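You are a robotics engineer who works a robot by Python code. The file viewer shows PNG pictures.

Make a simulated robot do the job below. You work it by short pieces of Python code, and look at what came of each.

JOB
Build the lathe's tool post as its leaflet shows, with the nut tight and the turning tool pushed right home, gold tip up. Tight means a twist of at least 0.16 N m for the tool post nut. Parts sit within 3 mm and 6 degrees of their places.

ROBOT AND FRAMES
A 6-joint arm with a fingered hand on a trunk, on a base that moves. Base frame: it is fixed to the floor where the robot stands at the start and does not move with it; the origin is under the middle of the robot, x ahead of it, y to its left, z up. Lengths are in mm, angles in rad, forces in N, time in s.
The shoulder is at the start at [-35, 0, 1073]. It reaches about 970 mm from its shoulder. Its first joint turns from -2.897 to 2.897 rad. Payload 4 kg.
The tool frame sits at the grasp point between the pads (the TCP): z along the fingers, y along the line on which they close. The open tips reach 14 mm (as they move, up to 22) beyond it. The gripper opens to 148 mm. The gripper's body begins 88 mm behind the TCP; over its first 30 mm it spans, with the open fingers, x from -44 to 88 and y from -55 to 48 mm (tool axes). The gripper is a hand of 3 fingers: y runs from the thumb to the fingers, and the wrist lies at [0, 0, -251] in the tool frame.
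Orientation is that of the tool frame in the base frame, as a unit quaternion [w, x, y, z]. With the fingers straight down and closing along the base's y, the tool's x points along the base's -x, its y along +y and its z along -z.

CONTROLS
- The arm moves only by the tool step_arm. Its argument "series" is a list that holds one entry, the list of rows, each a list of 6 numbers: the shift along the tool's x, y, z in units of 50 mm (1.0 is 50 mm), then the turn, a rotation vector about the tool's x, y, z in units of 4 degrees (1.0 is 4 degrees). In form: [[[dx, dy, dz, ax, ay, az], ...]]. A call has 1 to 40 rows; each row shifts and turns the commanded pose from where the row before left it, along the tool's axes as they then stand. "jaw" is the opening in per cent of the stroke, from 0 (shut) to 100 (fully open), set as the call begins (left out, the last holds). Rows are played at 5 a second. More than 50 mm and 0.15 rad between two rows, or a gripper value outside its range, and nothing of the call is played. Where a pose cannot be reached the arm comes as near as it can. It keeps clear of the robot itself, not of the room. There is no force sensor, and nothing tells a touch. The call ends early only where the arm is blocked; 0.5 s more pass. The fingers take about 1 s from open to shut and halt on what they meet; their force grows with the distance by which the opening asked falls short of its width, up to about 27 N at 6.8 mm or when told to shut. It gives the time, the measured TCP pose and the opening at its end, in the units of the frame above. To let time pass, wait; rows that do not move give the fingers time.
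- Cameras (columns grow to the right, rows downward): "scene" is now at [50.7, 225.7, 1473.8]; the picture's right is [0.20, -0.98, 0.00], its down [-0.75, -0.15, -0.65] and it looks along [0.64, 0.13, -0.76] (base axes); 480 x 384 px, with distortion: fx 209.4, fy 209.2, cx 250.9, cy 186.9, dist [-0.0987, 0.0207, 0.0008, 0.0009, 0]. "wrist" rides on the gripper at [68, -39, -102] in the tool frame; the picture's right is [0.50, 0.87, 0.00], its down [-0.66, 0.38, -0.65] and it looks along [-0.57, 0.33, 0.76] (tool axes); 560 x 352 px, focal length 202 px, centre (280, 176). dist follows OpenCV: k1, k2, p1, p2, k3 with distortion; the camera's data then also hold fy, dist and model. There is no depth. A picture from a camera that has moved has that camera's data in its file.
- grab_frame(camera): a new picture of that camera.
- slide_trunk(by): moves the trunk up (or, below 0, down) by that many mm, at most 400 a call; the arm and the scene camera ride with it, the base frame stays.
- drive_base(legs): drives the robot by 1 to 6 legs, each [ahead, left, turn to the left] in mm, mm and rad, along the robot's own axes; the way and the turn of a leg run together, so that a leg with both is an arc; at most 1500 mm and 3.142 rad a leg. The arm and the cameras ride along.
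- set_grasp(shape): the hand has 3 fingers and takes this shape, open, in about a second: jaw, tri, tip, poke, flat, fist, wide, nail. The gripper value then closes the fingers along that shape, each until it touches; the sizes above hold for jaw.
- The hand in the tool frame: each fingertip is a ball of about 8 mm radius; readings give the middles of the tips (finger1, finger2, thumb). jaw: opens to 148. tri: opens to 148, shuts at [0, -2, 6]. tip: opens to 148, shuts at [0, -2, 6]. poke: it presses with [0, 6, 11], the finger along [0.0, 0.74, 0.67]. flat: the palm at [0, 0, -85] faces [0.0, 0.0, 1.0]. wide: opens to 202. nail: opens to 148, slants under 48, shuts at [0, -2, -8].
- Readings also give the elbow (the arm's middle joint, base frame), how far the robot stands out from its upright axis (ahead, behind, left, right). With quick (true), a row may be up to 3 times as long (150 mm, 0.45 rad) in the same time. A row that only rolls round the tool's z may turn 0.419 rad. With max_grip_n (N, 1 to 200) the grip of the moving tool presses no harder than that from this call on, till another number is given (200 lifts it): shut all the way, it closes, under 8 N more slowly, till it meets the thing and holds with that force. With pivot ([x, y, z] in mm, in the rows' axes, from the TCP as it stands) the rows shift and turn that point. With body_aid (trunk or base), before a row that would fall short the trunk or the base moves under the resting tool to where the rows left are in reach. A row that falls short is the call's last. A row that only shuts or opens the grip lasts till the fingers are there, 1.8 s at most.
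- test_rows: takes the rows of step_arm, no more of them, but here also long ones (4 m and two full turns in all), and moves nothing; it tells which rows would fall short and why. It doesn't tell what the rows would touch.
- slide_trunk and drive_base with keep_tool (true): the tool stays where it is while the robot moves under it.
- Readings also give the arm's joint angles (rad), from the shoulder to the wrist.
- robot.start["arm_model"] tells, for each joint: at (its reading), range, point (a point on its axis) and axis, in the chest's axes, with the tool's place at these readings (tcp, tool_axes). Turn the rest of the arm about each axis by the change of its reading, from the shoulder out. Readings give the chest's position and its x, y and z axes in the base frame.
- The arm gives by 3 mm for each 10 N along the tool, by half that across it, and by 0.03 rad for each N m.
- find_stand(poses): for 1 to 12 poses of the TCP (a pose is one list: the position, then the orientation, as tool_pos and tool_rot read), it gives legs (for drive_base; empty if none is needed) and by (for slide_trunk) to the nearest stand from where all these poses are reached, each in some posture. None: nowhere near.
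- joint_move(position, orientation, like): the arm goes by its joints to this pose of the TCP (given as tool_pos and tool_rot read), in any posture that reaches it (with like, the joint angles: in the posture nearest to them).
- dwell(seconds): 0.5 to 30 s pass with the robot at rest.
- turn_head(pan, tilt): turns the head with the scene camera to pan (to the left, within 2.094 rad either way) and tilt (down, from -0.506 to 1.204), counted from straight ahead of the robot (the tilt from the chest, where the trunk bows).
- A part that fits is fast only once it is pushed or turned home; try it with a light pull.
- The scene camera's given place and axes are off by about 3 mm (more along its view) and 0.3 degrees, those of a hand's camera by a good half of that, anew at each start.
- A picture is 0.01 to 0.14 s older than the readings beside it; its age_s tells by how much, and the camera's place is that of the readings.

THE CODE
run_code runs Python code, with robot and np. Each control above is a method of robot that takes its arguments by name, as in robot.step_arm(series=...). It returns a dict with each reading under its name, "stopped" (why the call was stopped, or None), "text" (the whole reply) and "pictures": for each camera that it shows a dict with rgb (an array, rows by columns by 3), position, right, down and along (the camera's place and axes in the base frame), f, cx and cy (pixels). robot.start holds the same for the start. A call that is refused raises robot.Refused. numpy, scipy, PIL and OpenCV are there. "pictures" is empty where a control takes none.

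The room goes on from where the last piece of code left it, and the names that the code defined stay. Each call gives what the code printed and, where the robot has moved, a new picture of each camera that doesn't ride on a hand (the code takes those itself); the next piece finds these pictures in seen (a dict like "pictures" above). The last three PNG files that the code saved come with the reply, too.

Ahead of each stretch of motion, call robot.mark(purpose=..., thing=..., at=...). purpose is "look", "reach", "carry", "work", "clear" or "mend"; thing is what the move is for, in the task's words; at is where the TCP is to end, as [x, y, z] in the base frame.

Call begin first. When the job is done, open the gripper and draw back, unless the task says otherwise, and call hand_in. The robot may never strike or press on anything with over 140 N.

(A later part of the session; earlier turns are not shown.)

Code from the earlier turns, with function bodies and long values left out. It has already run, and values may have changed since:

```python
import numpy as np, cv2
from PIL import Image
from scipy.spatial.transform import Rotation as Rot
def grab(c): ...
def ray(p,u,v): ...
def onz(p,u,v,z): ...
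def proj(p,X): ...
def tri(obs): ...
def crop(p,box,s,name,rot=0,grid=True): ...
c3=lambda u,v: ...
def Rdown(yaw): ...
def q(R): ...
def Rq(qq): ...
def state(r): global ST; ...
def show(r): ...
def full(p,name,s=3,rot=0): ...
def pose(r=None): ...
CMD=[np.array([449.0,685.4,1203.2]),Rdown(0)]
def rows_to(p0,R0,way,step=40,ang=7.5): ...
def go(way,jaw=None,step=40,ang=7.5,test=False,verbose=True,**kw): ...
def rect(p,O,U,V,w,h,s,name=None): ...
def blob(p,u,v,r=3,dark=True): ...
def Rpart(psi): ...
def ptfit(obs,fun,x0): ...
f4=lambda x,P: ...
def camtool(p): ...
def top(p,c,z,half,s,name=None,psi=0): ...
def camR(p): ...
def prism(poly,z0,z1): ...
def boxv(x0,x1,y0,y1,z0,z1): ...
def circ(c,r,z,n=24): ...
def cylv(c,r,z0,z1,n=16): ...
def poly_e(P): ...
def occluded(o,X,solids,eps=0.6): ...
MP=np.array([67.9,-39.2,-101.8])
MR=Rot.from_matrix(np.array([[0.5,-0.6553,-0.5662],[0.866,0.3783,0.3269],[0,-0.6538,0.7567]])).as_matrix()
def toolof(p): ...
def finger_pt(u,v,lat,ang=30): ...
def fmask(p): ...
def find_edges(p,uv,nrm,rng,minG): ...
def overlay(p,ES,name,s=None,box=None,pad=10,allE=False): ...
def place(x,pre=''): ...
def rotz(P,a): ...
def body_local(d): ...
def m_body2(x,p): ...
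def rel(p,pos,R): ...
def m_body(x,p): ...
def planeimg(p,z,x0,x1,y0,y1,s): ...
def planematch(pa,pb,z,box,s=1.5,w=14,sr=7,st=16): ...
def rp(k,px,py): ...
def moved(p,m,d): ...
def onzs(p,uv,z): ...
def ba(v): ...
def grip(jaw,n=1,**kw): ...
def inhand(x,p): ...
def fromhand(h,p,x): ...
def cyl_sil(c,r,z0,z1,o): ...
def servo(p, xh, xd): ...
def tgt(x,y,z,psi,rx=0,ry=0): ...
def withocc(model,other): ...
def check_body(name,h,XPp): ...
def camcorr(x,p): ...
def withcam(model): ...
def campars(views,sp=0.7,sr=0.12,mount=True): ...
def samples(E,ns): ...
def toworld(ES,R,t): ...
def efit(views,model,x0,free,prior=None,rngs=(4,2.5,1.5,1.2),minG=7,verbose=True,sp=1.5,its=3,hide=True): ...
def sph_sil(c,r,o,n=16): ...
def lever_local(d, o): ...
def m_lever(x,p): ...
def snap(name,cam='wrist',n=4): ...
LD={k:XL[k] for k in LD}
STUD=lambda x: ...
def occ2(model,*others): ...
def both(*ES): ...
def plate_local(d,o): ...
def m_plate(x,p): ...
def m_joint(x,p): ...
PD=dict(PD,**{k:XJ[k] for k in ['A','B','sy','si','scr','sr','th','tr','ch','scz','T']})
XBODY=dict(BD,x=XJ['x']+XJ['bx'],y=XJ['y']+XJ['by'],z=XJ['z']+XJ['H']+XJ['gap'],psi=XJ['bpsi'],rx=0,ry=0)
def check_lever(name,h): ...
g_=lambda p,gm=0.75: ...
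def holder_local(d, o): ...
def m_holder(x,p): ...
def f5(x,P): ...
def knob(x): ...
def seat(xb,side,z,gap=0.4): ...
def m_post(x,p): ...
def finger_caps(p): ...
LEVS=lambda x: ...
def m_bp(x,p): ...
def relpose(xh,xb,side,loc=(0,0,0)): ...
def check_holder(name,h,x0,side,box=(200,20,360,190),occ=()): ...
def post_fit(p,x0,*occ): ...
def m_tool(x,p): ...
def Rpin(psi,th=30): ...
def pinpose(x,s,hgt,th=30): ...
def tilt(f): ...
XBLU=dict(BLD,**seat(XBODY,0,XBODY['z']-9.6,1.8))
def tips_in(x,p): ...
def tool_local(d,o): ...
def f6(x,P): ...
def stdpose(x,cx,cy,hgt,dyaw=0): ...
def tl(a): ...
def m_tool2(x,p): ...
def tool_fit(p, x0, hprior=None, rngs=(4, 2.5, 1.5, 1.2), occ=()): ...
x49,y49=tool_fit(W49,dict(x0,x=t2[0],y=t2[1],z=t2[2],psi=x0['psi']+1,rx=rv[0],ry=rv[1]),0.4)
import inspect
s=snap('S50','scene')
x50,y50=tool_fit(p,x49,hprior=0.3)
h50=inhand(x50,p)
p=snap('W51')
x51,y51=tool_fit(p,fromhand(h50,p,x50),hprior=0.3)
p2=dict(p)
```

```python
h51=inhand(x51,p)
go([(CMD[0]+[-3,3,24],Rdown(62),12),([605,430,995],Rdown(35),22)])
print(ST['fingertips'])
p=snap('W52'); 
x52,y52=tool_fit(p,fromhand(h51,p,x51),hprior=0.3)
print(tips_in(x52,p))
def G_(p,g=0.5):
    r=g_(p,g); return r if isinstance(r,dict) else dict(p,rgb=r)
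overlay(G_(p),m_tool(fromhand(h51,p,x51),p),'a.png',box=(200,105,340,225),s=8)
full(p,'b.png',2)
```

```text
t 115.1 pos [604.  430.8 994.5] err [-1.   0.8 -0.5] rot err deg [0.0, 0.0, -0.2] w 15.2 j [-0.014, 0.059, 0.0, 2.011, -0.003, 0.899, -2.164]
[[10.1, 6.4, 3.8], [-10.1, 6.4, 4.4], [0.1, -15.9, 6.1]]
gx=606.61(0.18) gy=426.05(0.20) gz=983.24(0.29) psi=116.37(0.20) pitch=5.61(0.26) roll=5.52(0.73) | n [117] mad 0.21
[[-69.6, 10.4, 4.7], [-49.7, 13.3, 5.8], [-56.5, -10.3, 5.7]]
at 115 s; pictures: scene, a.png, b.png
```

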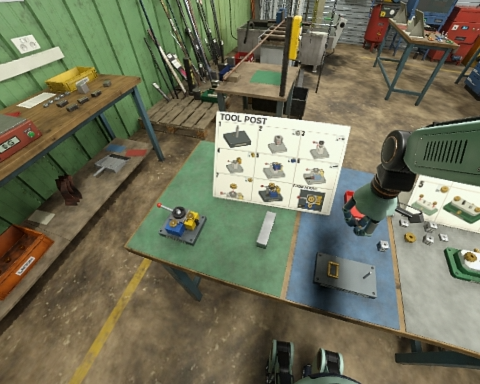

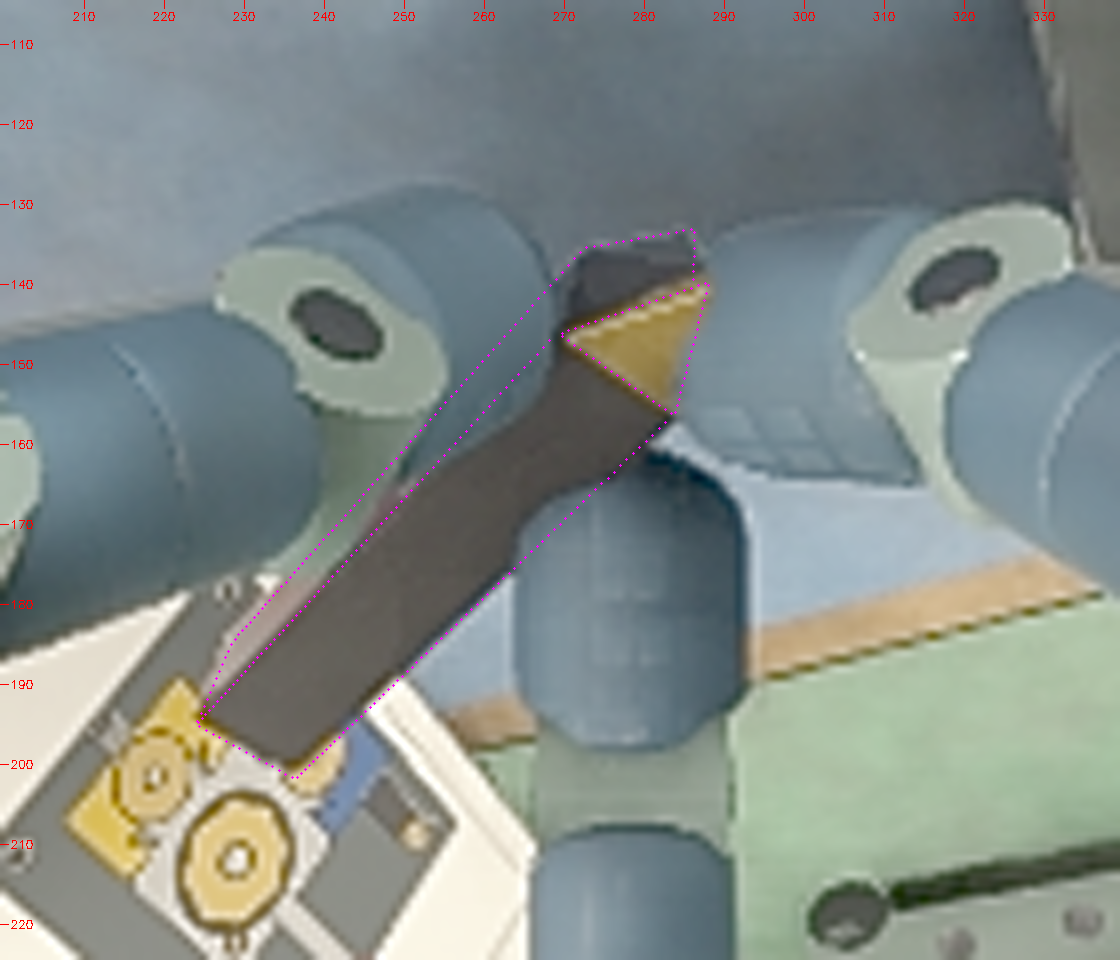

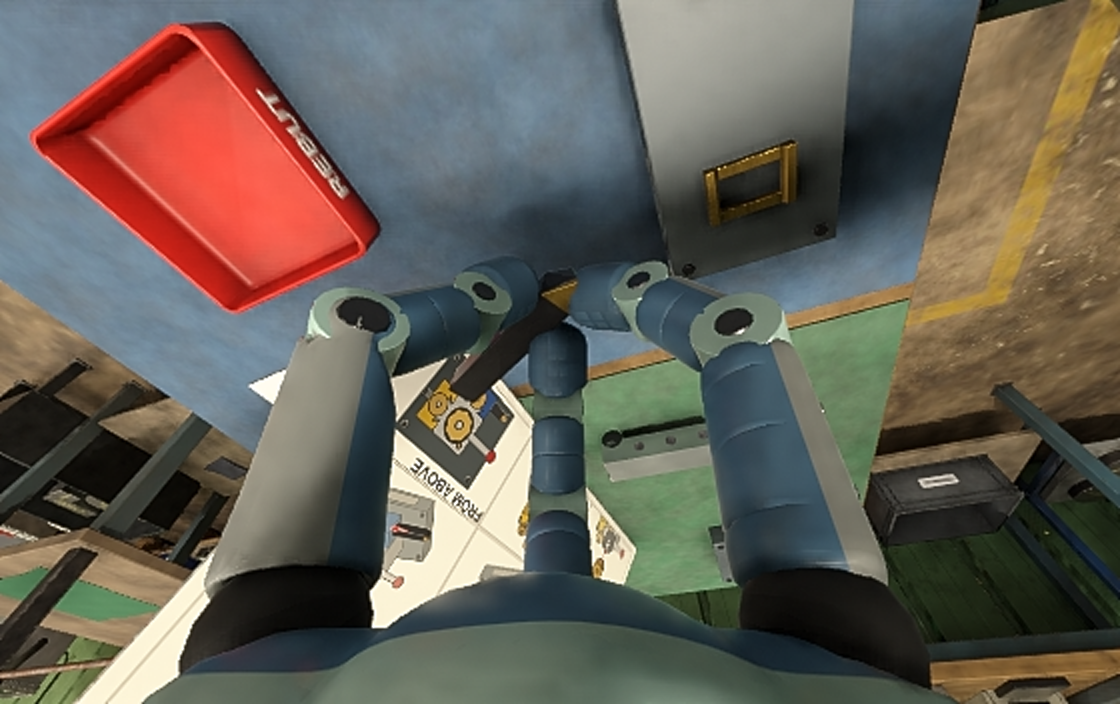

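```python
print(LD)
crop(G_(p,0.6),(140,120,280,230),8,'a.png'); crop(G_(p,0.6),(280,120,420,230),8,'b.png'); crop(G_(p,0.6),(210,150,350,300),7,'c.png')
print(MP,MR)
h52=inhand(x52,p); print(h52)
```

```text
{'Rr': 20.036107733777655, 'Tr': 11.68375846997238, 'hs': 11.353855253622097, 'L': 65.50098479023603, 'bz': 8.843457970597445, 'br': 7.276020599941343, 'rz': -3.8654002099345877, 'rr': 3.7}
[  67.9  -39.2 -101.8] [[ 0.5 -0.7 -0.6]
 [ 0.9  0.4  0.3]
 [-0.  -0.7  0.8]]
(array([[-1. , -0.1, -0.1],
       [-0.1,  1. , -0.1],
       [ 0.1, -0.1, -1. ]]), array([-56.6, -13. ,  16.3]))
at 115 s; pictures: a.png, b.png, c.png
```

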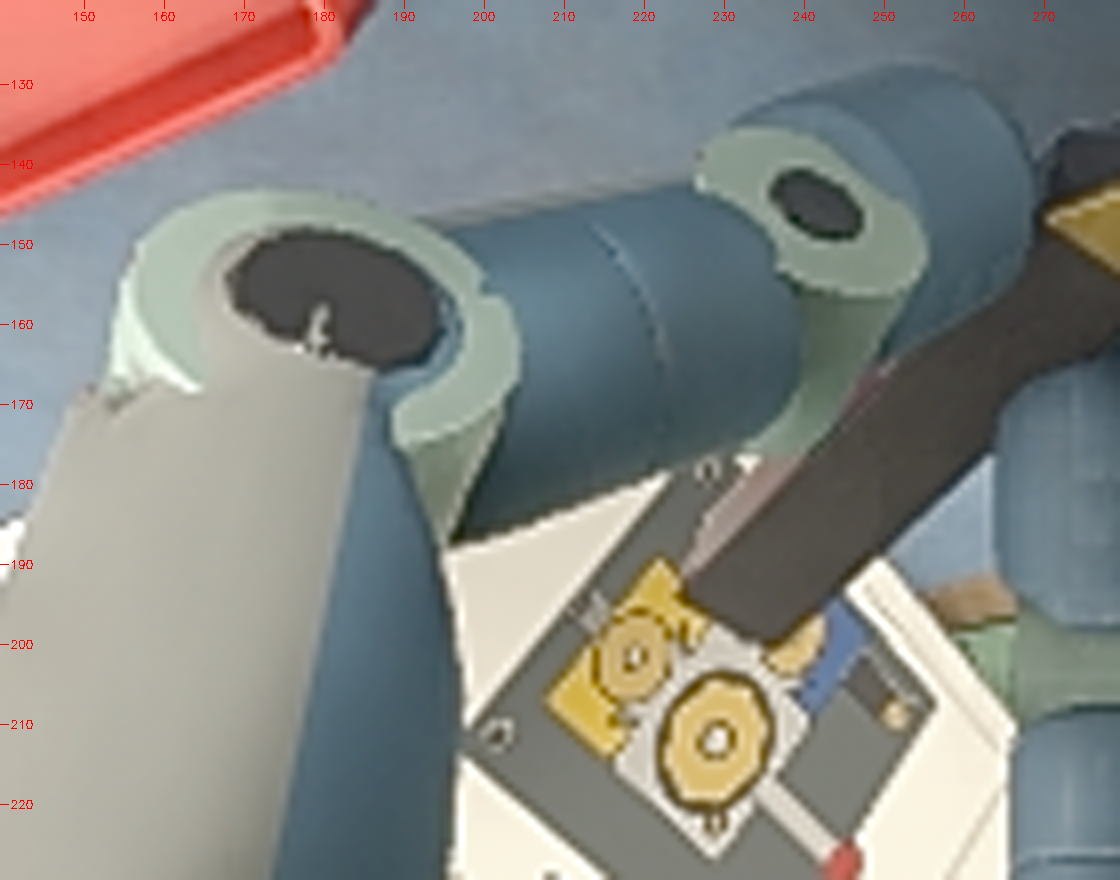

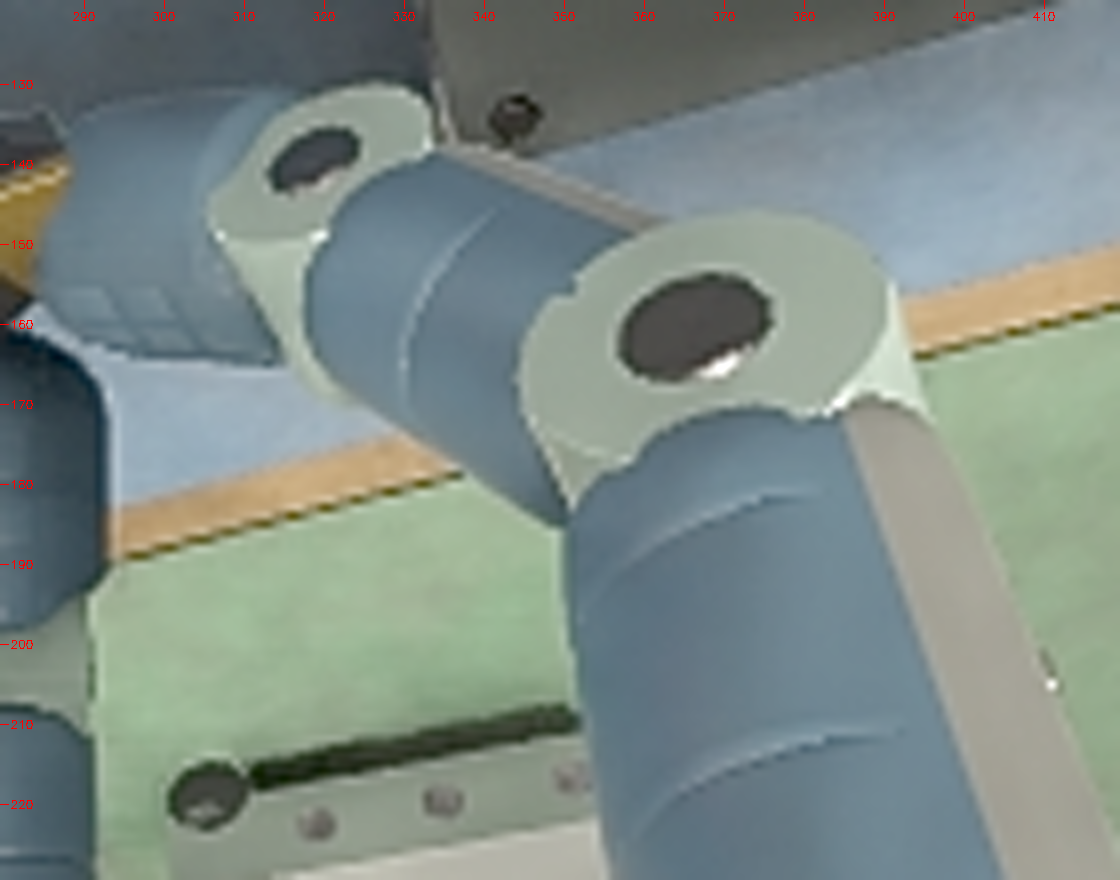

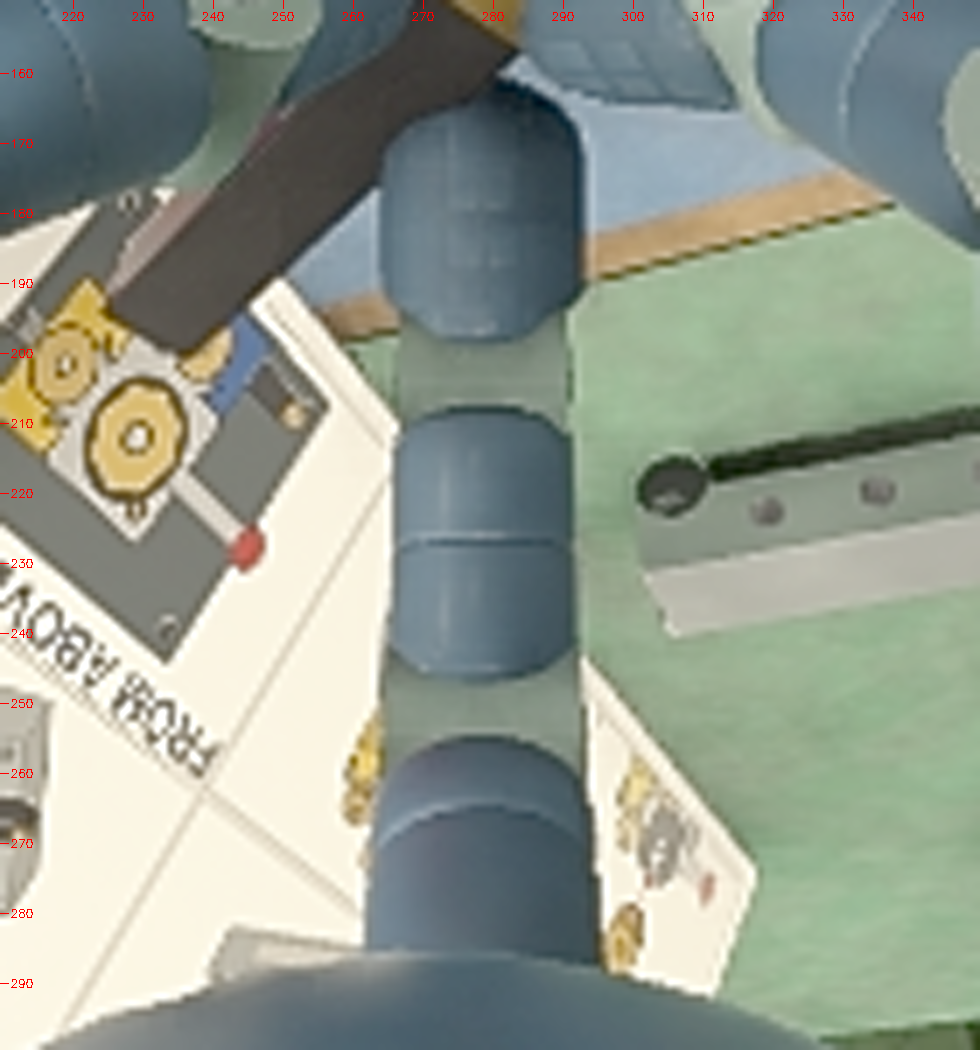

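```python
np.set_printoptions(precision=2,suppress=True)
def ray_tool(u,v): 
    d=MR@np.array([(u-279.5)/202,(v-175.5)/202,1]); return MP,d
def on_finger(u,v,az,off):
    er=np.array([np.cos(np.radians(az)),np.sin(np.radians(az)),0]); et=np.array([-er[1],er[0],0])
    o,d=ray_tool(u,v); s=np.sign(o@et); t=(s*off-o@et)/(d@et); P=o+t*d; return np.array([P@er,P[2]])
for nm,az,pts in (('thumb',-90,[(241.5,145,9.5),(181.3,156.7,10.5)]),('f1',30,[(318.8,139.4,9.5),(366.3,160.3,10)])):
    for u,v,off in pts: print(nm,on_finger(u,v,az,off))
# rim of joint discs
for u,v in [(375,145.8),(391,154),(344.5,166),(388,163),(352,177)]: print('f1 mid rim',on_finger(u,v,30,9.7))
for u,v in [(327,129.8),(333.5,135),(305.3,146),(315,149.8)]: print('f1 dist rim',on_finger(u,v,30,9.3))
```

```text
thumb [ 28.08 -12.8 ]
thumb [ 49.12 -39.09]
f1 [29.5  -8.44]
f1 [ 45.04 -38.04]
f1 mid rim [ 50.59 -31.53]
f1 mid rim [ 53.62 -39.55]
f1 mid rim [ 36.66 -35.98]
f1 mid rim [ 51.05 -43.39]
f1 mid rim [ 37.74 -43.5 ]
f1 dist rim [35.08 -2.82]
f1 dist rim [ 37.19 -10.29]
f1 dist rim [21.55 -8.35]
f1 dist rim [ 26.21 -15.57]
at 115 s; pictures: none, as the robot has not moved
```

```python
def finger_pts(r1=12,r2=12.5,rt=16):
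    out={}
    for nm,az,ch in (('f1',30,[(r1,6,8.5),(29.5,-8.4,9.3),(45,-38,9.7),(36,-90,11)]),('f2',150,[(r2,6,8.5),(29.7,-8.4,9.3),(45.3,-38,9.7),(36,-90,11)]),('th',-90,[(rt,6,8.5),(29,-12,9.5),(49,-39,10.5),(36,-90,12)])):
        er=np.array([np.cos(np.radians(az)),np.sin(np.radians(az)),0]); ch=np.array(ch,float)
        S=np.vstack([np.linspace(ch[i],ch[i+1],14) for i in range(3)])
        out[nm]=(S[:,:1]*er+S[:,1:2]*np.array([0,0,1.]),S[:,2])
    return out
def d_box(P,x,lo,hi):
    R,t=place(x); L=(P-t)@R; d=np.maximum(np.maximum(np.array(lo)-L,L-np.array(hi)),0); return np.linalg.norm(d,axis=1)
def d_seg(P,a,b):
    t=np.clip((P-a)@(b-a)/((b-a)@(b-a)),0,1); return np.linalg.norm(P-a-t[:,None]*(b-a),axis=1)
def d_cyl(P,c,r,z0,z1):
    return np.hypot(np.maximum(np.hypot(P[:,0]-c[0],P[:,1]-c[1])-r,0),np.maximum(np.maximum(z0-P[:,2],P[:,2]-z1),0))
def clear(tp,tR,XB=XBODY,XH=XBLU,F=None,dl=0.3):
    F=F or finger_pts(); xl=dict(LD,x=XB['x'],y=XB['y'],z=XB['z']+11.4,psi=XB['psi']+dl); R,t=place(xl)
    A=R@np.array([-20,0,LD['rz']-0.5])+t; B=R@np.array([-LD['L'],0,LD['bz']])+t
    Rh,th=place(XH); kc=Rh@np.array([0,XH['ky'],0])+th; res={}
    for nm,(Q,r) in F.items():
        P=tR.apply(Q)+tp
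        D={'rod':d_seg(P,A,B)-LD['rr'],'ball':np.linalg.norm(P-B,axis=1)-LD['br'],'ring':d_cyl(P,t,20,t[2]-11.6,t[2]),
           'body':d_box(P,XB,[-23.7,-23.7,-50],[23.7,23.7,0]),'dove':d_box(P,XB,[-16,-31,-50],[16,0,-5]),'blue':d_box(P,XH,[-23.5,-30.5,-29.6],[23.5,0,0]),'knob':d_cyl(P,kc,12.1,th[2]+8,th[2]+14),'plate':P[:,2]-884}
        for k,d in D.items(): res[k]=min(res.get(k,99),round(float((d-r).min()),1))
    return res
def tool_target(e,XH=XBLU,hy=-19.5,hz=-16,dpsi=0,pitch=0,roll=0,dy=0,dz=0):
    R,t=place(XH); tt=R@np.array([-XH['W']+e,hy+dy,hz+dz])+t
    return R@Rot.from_euler('zyx',[dpsi,pitch,roll],degrees=True).as_matrix(),tt
def hand_for(Rt,tt,h):
    tR=Rt@h[0].T; return tt-tR@h[1],Rot.from_matrix(tR)
for e in (-50,-40,-30,-20,-10,0,5,10,13,16,19,22,25):
    tp,tR=hand_for(*tool_target(e),h52); print(e,tp,clear(tp,tR))
print(tR.apply([0,0,-1]))
```

```text
-50 [ 545.21 1074.15  918.2 ] {'rod': 22.7, 'ball': 19.1, 'ring': 72.2, 'body': 70.7, 'dove': 79.6, 'blue': 75.1, 'knob': 85.4, 'plate': 18.2}
-40 [ 544.5  1064.17  918.2 ] {'rod': 13.0, 'ball': 9.4, 'ring': 62.3, 'body': 61.2, 'dove': 70.1, 'blue': 65.6, 'knob': 76.1, 'plate': 18.2}
-30 [ 543.78 1054.2   918.2 ] {'rod': 3.6, 'ball': 0.0, 'ring': 52.5, 'body': 51.7, 'dove': 60.6, 'blue': 56.0, 'knob': 66.7, 'plate': 18.2}
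-20 [ 543.07 1044.23  918.2 ] {'rod': -4.3, 'ball': -7.9, 'ring': 42.8, 'body': 42.2, 'dove': 51.1, 'blue': 46.5, 'knob': 57.4, 'plate': 18.2}
-10 [ 542.35 1034.25  918.2 ] {'rod': -5.5, 'ball': -8.3, 'ring': 33.1, 'body': 32.7, 'dove': 41.6, 'blue': 37.0, 'knob': 48.2, 'plate': 18.2}
0 [ 541.64 1024.28  918.2 ] {'rod': -4.4, 'ball': -0.9, 'ring': 23.7, 'body': 23.2, 'dove': 32.1, 'blue': 27.4, 'knob': 39.2, 'plate': 18.2}
5 [ 541.28 1019.29  918.2 ] {'rod': -3.9, 'ball': 3.4, 'ring': 19.1, 'body': 18.5, 'dove': 27.3, 'blue': 22.7, 'knob': 34.7, 'plate': 18.2}
10 [ 540.92 1014.3   918.2 ] {'rod': -3.3, 'ball': 8.0, 'ring': 14.5, 'body': 13.7, 'dove': 22.6, 'blue': 17.9, 'knob': 30.3, 'plate': 18.2}
13 [ 540.71 1011.31  918.2 ] {'rod': -2.9, 'ball': 10.8, 'ring': 11.8, 'body': 10.9, 'dove': 19.7, 'blue': 15.1, 'knob': 27.6, 'plate': 18.2}
16 [ 540.49 1008.32  918.2 ] {'rod': -2.7, 'ball': 13.6, 'ring': 9.1, 'body': 8.0, 'dove': 16.9, 'blue': 12.3, 'knob': 25.1, 'plate': 18.2}
19 [ 540.28 1005.33  918.2 ] {'rod': -2.3, 'ball': 16.4, 'ring': 6.4, 'body': 5.2, 'dove': 14.0, 'blue': 9.5, 'knob': 22.5, 'plate': 18.2}
22 [ 540.07 1002.33  918.2 ] {'rod': -1.9, 'ball': 19.2, 'ring': 3.8, 'body': 2.3, 'dove': 11.2, 'blue': 6.7, 'knob': 20.0, 'plate': 18.2}
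25 [539.85 999.34 918.2 ] {'rod': -1.6, 'ball': 22.0, 'ring': 1.2, 'body': -0.5, 'dove': 8.3, 'blue': 4.0, 'knob': 17.6, 'plate': 18.2}
[0.1  0.09 0.99]
at 115 s; pictures: none, as the robot has not moved
```

```python
def virt(tp,tR,p0=None):
    p0=p0 or p
    Rc=tR.as_matrix()@MR
    return dict(p0,position=tp+tR.apply(MP),right=Rc[:,0],down=Rc[:,1],along=Rc[:,2])
def hole_pts(XH=XBLU,hy=-19.5,hz=-16,s=6.6):
    R,t=place(XH); return np.array([R@np.array([-XH['W'],hy+a*s,hz+b*s])+t for a,b in((-1,-1),(1,-1),(1,1),(-1,1))])
im=cv2.resize(G_(p,0.6)['rgb'][130:310,140:340],None,fx=5,fy=5,interpolation=cv2.INTER_CUBIC).copy()
for i,(e,dy,dz,dpsi) in enumerate([(-30,-25,10,0),(-20,-20,5,0),(-12,-15,0,0),(-20,-10,0,10),(-12,-5,0,10),(-25,0,0,20),(-30,-10,25,0),(-5,0,0,0)]):
    tp,tR=hand_for(*tool_target(e,dy=dy,dz=dz,dpsi=dpsi,roll=3),h52); v=virt(tp,tR); uv=proj(v,hole_pts())
    print(i,tp,tR.apply([0,0,-1]),clear(tp,tR))
    cv2.polylines(im,[np.int32((uv-[140,130]+.5)*5)],True,(255,0,255),1); cv2.putText(im,str(i),tuple(np.int32((uv.mean(0)-[140,130])*5)),0,0.6,(255,0,0),2)
Image.fromarray(im).save('a.png')
```

```text
0 [ 518.32 1056.03  928.5 ] [0.05 0.09 0.99] {'rod': 27.0, 'ball': 23.4, 'ring': 62.2, 'body': 57.2, 'dove': 64.8, 'blue': 58.5, 'knob': 65.0, 'plate': 28.7}
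1 [ 522.59 1045.69  923.5 ] [0.05 0.09 0.99] {'rod': 18.0, 'ball': 14.4, 'ring': 50.0, 'body': 45.3, 'dove': 53.3, 'blue': 47.4, 'knob': 54.2, 'plate': 23.7}
2 [ 527.01 1037.36  918.5 ] [0.05 0.09 0.99] {'rod': 11.6, 'ball': 8.1, 'ring': 39.7, 'body': 35.4, 'dove': 44.0, 'blue': 38.3, 'knob': 45.8, 'plate': 18.7}
3 [ 522.25 1045.86  917.96] [0.03 0.11 0.99] {'rod': 14.2, 'ball': 10.7, 'ring': 52.7, 'body': 48.1, 'dove': 56.5, 'blue': 50.3, 'knob': 58.8, 'plate': 18.1}
4 [ 526.67 1037.52  917.96] [0.03 0.11 0.99] {'rod': 7.1, 'ball': 3.6, 'ring': 43.8, 'body': 40.1, 'dove': 48.8, 'blue': 42.6, 'knob': 51.8, 'plate': 18.1}
5 [ 522.27 1049.2   917.42] [0.01 0.12 0.99] {'rod': 17.0, 'ball': 13.5, 'ring': 61.1, 'body': 56.8, 'dove': 65.1, 'blue': 58.4, 'knob': 68.3, 'plate': 17.5}
6 [ 533.28 1054.95  943.5 ] [0.05 0.09 0.99] {'rod': 21.8, 'ball': 18.3, 'ring': 63.3, 'body': 60.2, 'dove': 68.8, 'blue': 63.4, 'knob': 70.2, 'plate': 43.7}
7 [ 541.47 1029.3   918.5 ] [0.05 0.09 0.99] {'rod': -2.0, 'ball': -3.1, 'ring': 29.3, 'body': 28.5, 'dove': 37.3, 'blue': 32.3, 'knob': 43.2, 'plate': 18.7}
at 115 s; pictures: a.png
```

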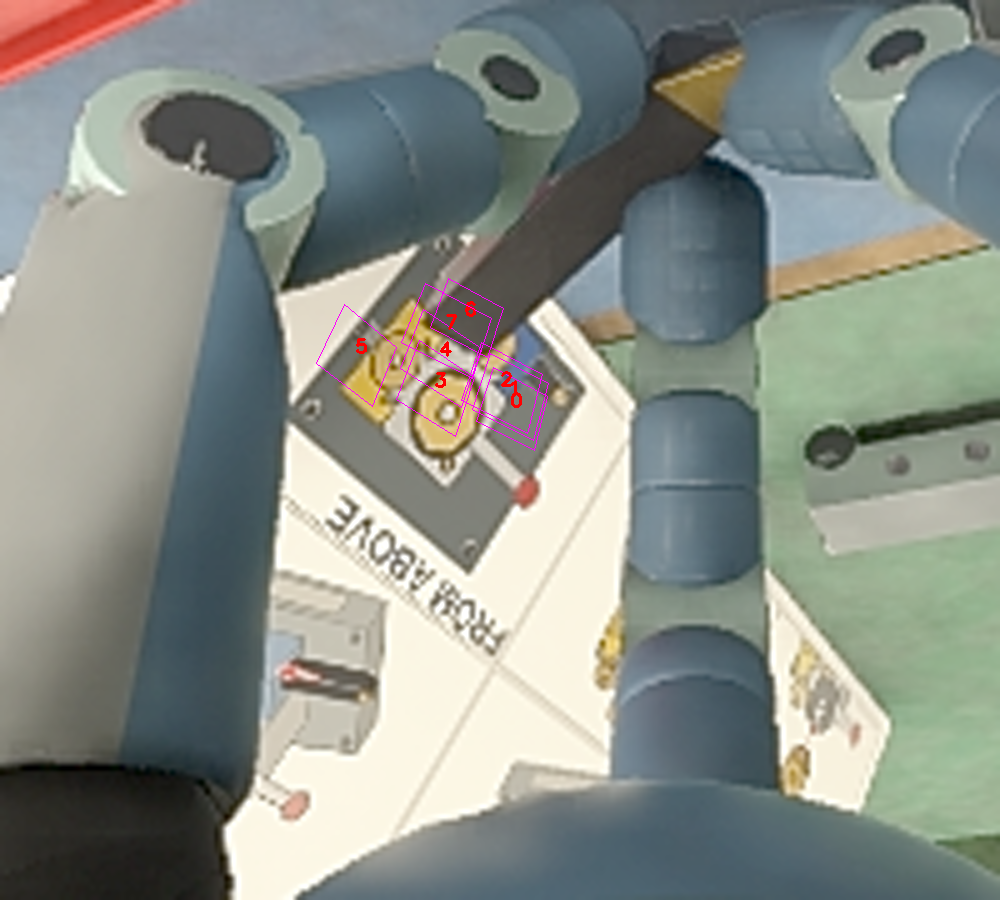

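```python
b0=np.array(ST['robot x, y, heading']); pb,Rb=pose()
robot.mark(purpose='carry',thing='turning tool',at=[520,1055,930])
r=state(robot.drive_base(legs=[[0,200,0]])); print(r['text'])
b1=np.array(r['robot x, y, heading']); dR=Rot.from_euler('z',b1[2]-b0[2])
CMD[0]=dR.apply(CMD[0]-[b0[0],b0[1],0])+[b1[0],b1[1],0]; CMD[1]=dR*CMD[1]
print(CMD[0],pose()[0]-CMD[0],np.degrees((pose()[1]*CMD[1].inv()).as_rotvec()))
p=snap('W53'); x53,y53=tool_fit(p,fromhand(h52,p,x52),hprior=0.3); print(tips_in(x53,p))
overlay(G_(p),m_tool(fromhand(h52,p,x52),p),'a.png',box=(200,105,340,225),s=8)
full(p,'b.png',2)
```

```text
t: 117.7
tool_pos: [603.8, 630.9, 994.2]
tool_rot: [0.0, -0.299, 0.954, 0.0]
gripper_width: 15.2
shape: jaw
fingertips: [[10.1, 6.4, 3.8], [-10.1, 6.4, 4.4], [0.1, -15.9, 6.1]]
joint angles: [-0.012, 0.061, 0.0, 2.009, -0.002, 0.901, -2.168]
elbow: [306.0, 624.1, 1431.8]
trunk travel left (down, up): [-225.0, 92.0]
robot x, y, heading: [219.8, 626.6, -0.002]
stands out: [432.0, 302.0, 341.0, 260.0]
chest position: [157.3, 625.9, 1077.5]
chest axes: [[0.9857, -0.002, -0.1686], [0.002, 1.0, -0.0003], [0.1686, -0.0001, 0.9857]]
head pan, tilt: [0.204, 0.866]
[606.8  629.31 995.  ] [-3.    1.59 -0.8 ] [ 0.    0.   -0.14]
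gx=605.52(0.16) gy=625.56(0.19) gz=983.42(0.29) psi=116.54(0.18) pitch=5.78(0.26) roll=5.01(0.61) | n [116] mad 0.18
[[-69.5, 10.4, 4.6], [-49.6, 13.3, 5.8], [-56.4, -10.3, 5.5]]
at 118 s; pictures: scene, a.png, b.png
```

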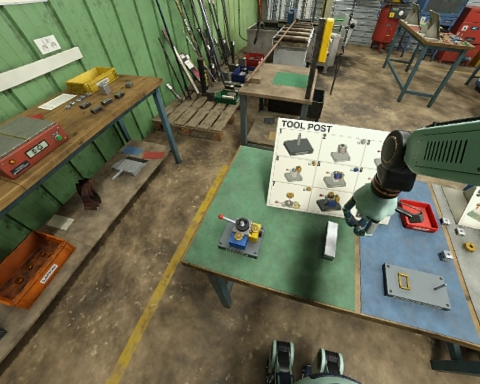

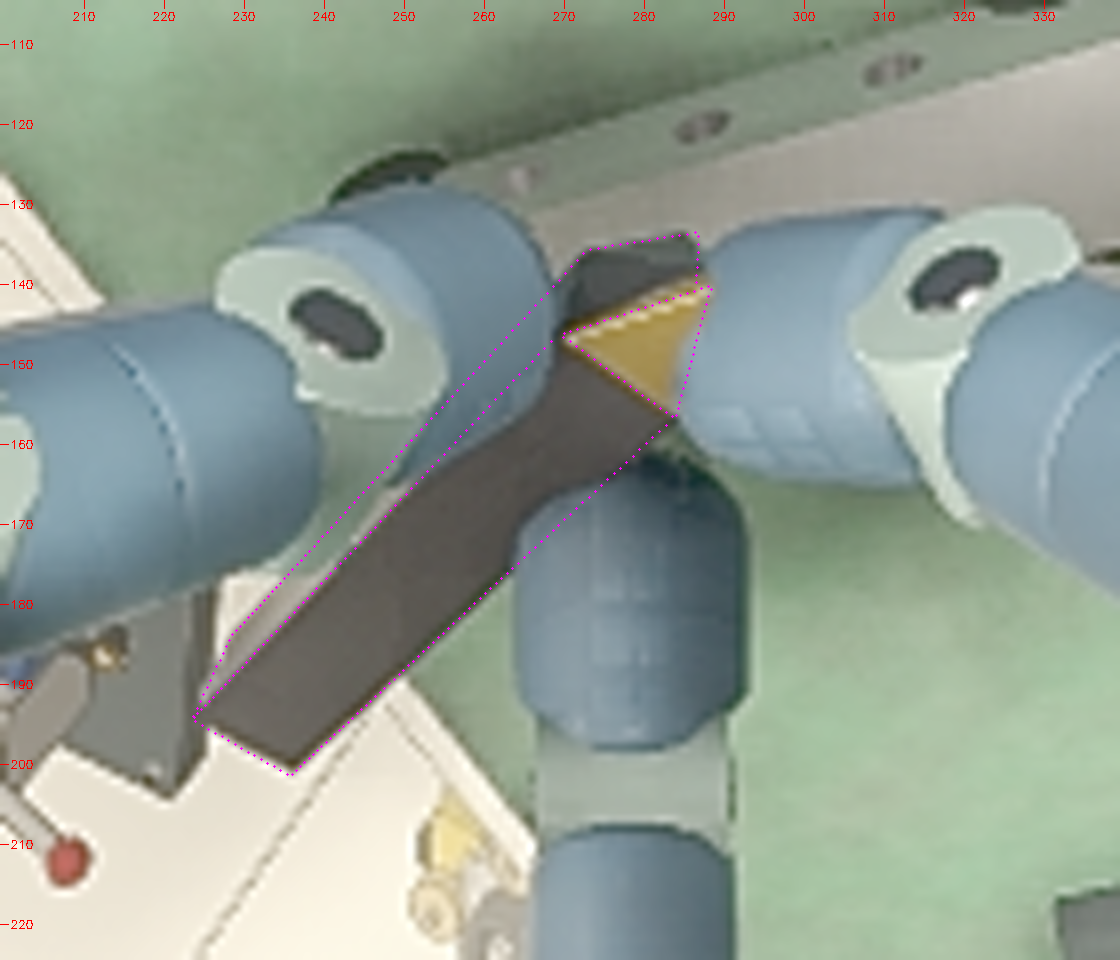

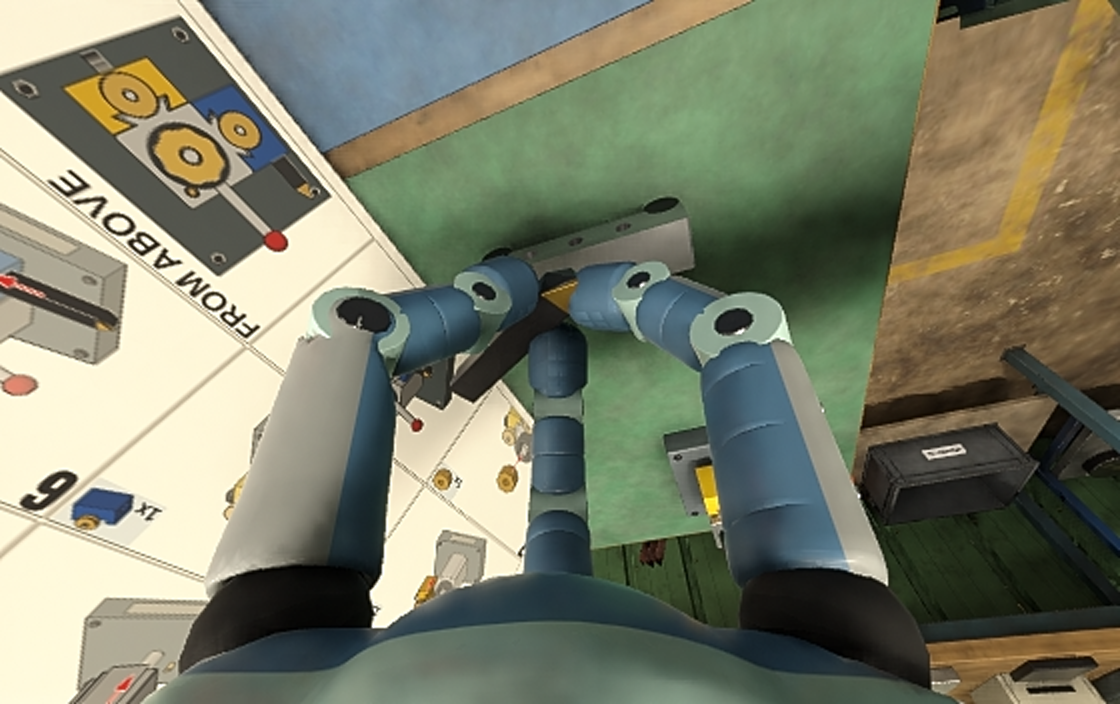

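```python
h53=inhand(x53,p)
tp,tR=hand_for(*tool_target(-36,dy=-30,dz=20,roll=3),h53); print(tp,clear(tp,tR))
way=[([545,820,996],Rdown(-22),34),([510,985,992],Rdown(-72),30),([511,1040,968],Rot.from_rotvec((tR*Rdown(-85).inv()).as_rotvec()*0.6)*Rdown(-85),22),(tp,tR,13)]
go(way,test=True)
go(way,ang=10)
p=snap('W54'); x54,y54=tool_fit(p,fromhand(h53,p,x53),hprior=0.3); print(tips_in(x54,p))
full(p,'a.png',2)
EB=m_body(XBODY,p); EH=m_holder(XBLU,p)
overlay(G_(p),(list(EB[0])+list(EH[0]),list(EB[1])+list(EH[1])),'b.png',box=(180,160,320,290),s=8)
crop(G_(p),(190,170,280,260),12,'c.png')
```

```text
[ 513.74 1062.28  938.45] {'rod': 38.1, 'ball': 34.6, 'ring': 73.2, 'body': 67.7, 'dove': 74.8, 'blue': 67.3, 'knob': 74.1, 'plate': 38.7}
21 every row is in reach
fingertips at the last pose, as now bent (base frame): [[516.0, 1073.0, 932.0], [518.0, 1054.0, 934.0], [495.0, 1062.0, 932.0]]
Traceback (most recent call last):
  File "code87", line 5, in <module>
    go(way,ang=10)
    ~~^^^^^^^^^^^^
  File "code7", line 31, in go
    r=state(robot.step_arm(**a))
            ~~~~~~~~~~~~~~^^^^^
Refused: row 1 steps farther than a row can; nothing moved
at 118 s; pictures: scene
```

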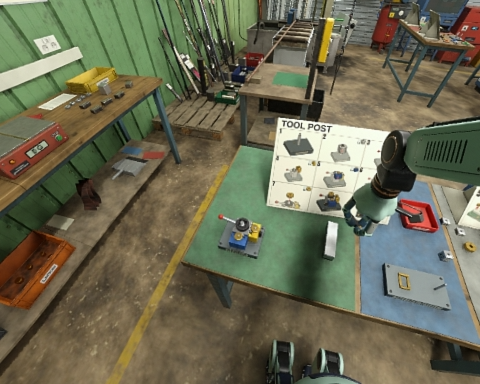

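```python
go(way,ang=8.3)
p=snap('W54'); x54,y54=tool_fit(p,fromhand(h53,p,x53),hprior=0.3); print(tips_in(x54,p))
full(p,'a.png',2)
EB=m_body(XBODY,p); EH=m_holder(XBLU,p)
overlay(G_(p),(list(EB[0])+list(EH[0]),list(EB[1])+list(EH[1])),'b.png',box=(180,160,320,290),s=8)
crop(G_(p),(190,170,280,260),12,'c.png')
```

```text
t 122.2 pos [ 511.  1062.7  936.1] err [-2.74  0.42 -2.35] rot err deg [0.41, -0.19, 0.06] w 14.8 j [-0.977, 0.56, 0.0, 1.499, -0.178, 1.093, 0.995]
gx=506.51(0.13) gy=1060.09(0.25) gz=926.27(0.29) psi=-4.32(0.19) pitch=0.57(0.40) roll=0.52(0.68) | n [103] mad 0.07
[[-69.8, 10.0, 5.0], [-49.1, 12.8, 6.1], [-56.5, -10.6, 5.0]]
at 122 s; pictures: scene, a.png, b.png, c.png
```

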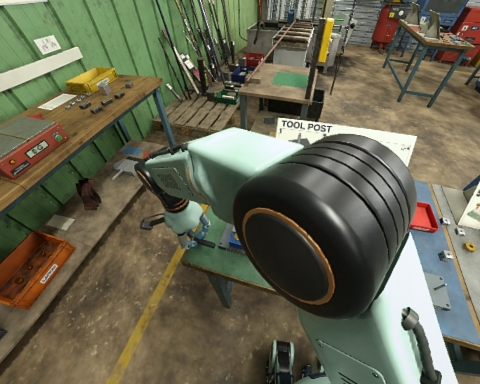

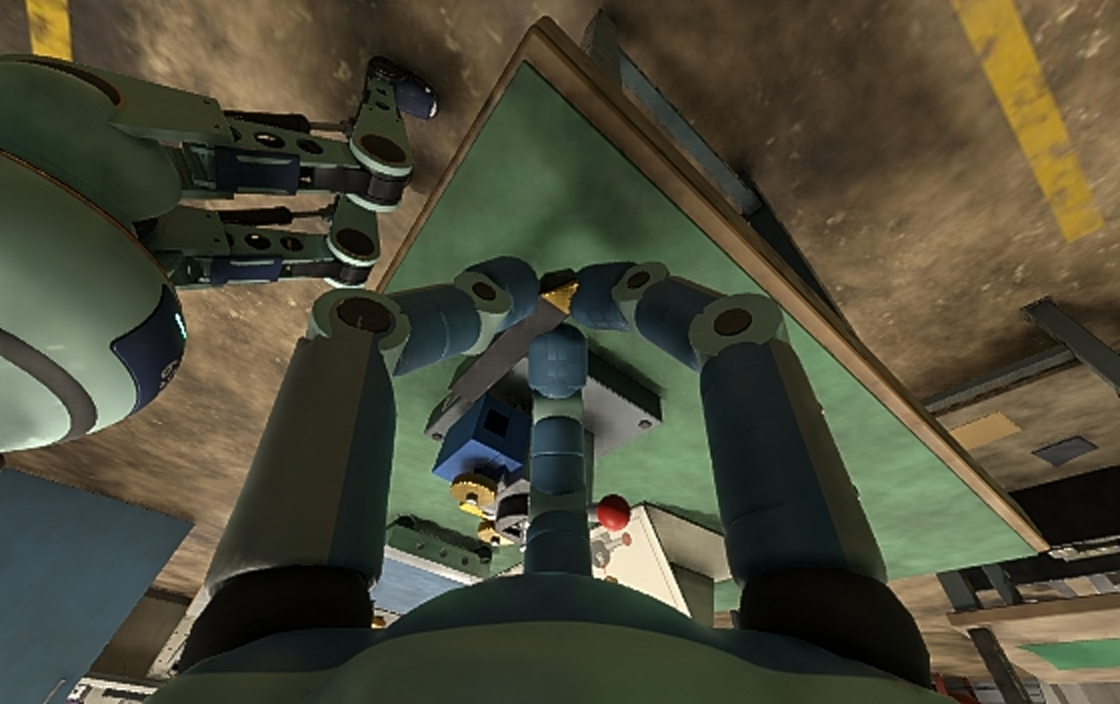

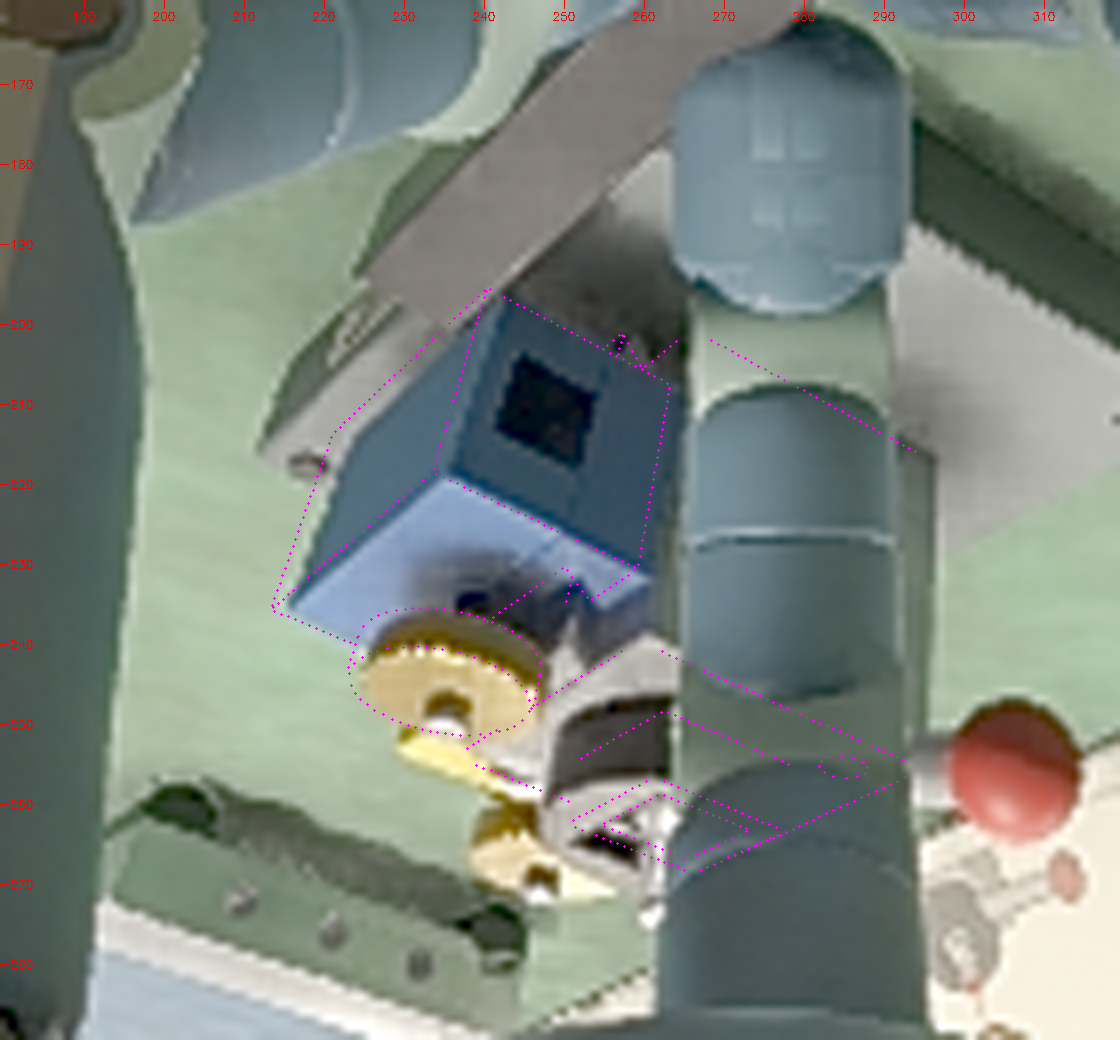

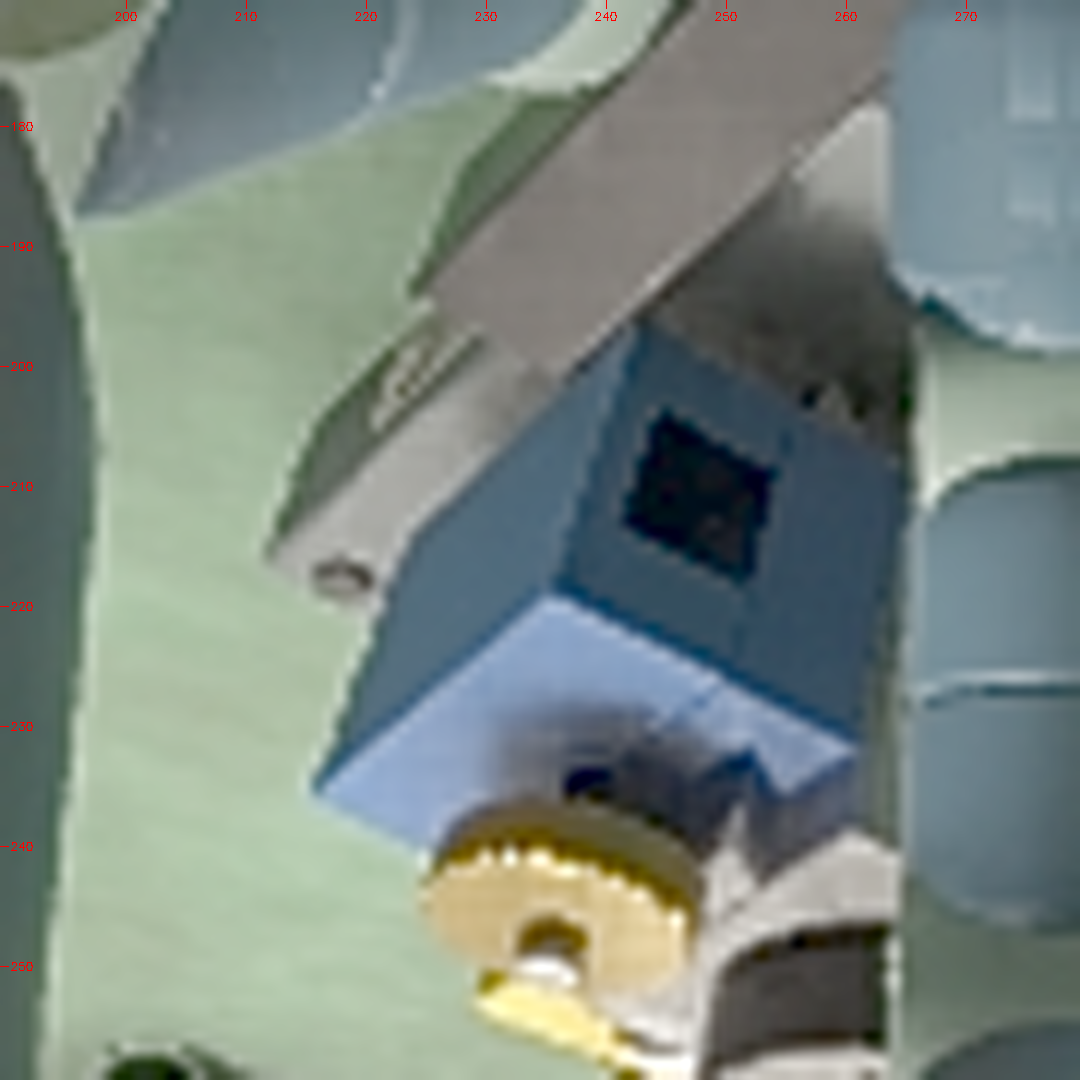

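```python
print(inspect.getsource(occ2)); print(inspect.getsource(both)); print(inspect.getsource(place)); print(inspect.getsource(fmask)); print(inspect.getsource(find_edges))
def m_blue(x,p):
    R,t=place(x); E,S=holder_local(x,R.T@(np.array(p['position'])-t))
    W=x['W']; H=[(-W-0.02,x['hy']+a*x['ha'],x['hz']+b*x['hb']) for a,b in((-1,-1),(1,-1),(1,1),(-1,1),(-1,-1))]
    return toworld((E+poly_e(H),S),R,t)
TOOLS=lambda x:([],m_tool(x,p)[1])
xb=dict(XBLU,hy=-20,hz=-16,ha=6.5,hb=6.5,x=XBLU['x']+1.5)
pg=G_(p,0.6)
xb=efit([pg],occ2(m_blue,TOOLS(x54)),xb,['x','y','z','psi','rx','ry','hy','hz','ha','hb'],prior={'z':(924.2,0.7),'rx':(0,2),'ry':(0,3)},minG=3,rngs=(3,2,1.5,1.2),sp=1)
overlay(pg,m_blue(xb,p),'a.png',box=(205,185,275,260),s=14)
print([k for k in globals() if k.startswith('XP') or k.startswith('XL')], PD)
```

```text
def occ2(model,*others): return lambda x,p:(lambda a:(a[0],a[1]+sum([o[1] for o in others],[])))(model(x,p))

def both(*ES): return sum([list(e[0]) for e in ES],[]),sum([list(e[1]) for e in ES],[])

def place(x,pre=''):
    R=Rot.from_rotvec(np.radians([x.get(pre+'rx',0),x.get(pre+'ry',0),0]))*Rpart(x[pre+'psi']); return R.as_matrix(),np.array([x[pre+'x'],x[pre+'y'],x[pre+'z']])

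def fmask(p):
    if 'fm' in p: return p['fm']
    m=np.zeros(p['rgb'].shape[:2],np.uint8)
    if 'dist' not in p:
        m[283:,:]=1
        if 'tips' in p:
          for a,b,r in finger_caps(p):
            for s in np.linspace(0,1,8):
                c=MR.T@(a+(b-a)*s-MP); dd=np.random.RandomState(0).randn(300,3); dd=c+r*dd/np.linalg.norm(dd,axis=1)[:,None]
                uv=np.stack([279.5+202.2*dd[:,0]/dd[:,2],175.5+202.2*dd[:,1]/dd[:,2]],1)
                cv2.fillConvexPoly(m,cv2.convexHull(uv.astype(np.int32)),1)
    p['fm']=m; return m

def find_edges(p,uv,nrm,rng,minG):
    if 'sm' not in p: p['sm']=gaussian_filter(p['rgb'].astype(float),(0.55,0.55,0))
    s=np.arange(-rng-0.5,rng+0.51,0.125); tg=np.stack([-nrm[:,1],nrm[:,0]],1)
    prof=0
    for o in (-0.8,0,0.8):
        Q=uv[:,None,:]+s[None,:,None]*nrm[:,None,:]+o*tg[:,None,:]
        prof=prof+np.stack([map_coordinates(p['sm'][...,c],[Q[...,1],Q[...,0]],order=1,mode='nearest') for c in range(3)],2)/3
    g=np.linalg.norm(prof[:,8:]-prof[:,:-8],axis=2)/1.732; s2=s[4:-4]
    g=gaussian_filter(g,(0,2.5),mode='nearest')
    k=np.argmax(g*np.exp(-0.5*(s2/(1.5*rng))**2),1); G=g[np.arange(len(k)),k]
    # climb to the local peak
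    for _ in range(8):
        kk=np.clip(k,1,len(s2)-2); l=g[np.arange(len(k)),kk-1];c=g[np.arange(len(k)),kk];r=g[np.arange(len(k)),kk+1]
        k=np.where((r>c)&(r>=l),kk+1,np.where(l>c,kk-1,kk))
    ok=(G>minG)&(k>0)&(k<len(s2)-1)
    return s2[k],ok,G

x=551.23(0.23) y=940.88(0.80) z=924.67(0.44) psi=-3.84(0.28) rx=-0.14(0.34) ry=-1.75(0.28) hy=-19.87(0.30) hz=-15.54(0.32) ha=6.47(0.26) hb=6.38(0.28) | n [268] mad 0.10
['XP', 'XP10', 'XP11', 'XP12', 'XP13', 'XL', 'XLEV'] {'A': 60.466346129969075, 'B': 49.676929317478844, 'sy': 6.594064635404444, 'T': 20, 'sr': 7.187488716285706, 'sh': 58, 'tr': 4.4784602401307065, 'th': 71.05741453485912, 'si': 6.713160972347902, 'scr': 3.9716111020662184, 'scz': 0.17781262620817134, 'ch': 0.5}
at 122 s; pictures: a.png
```

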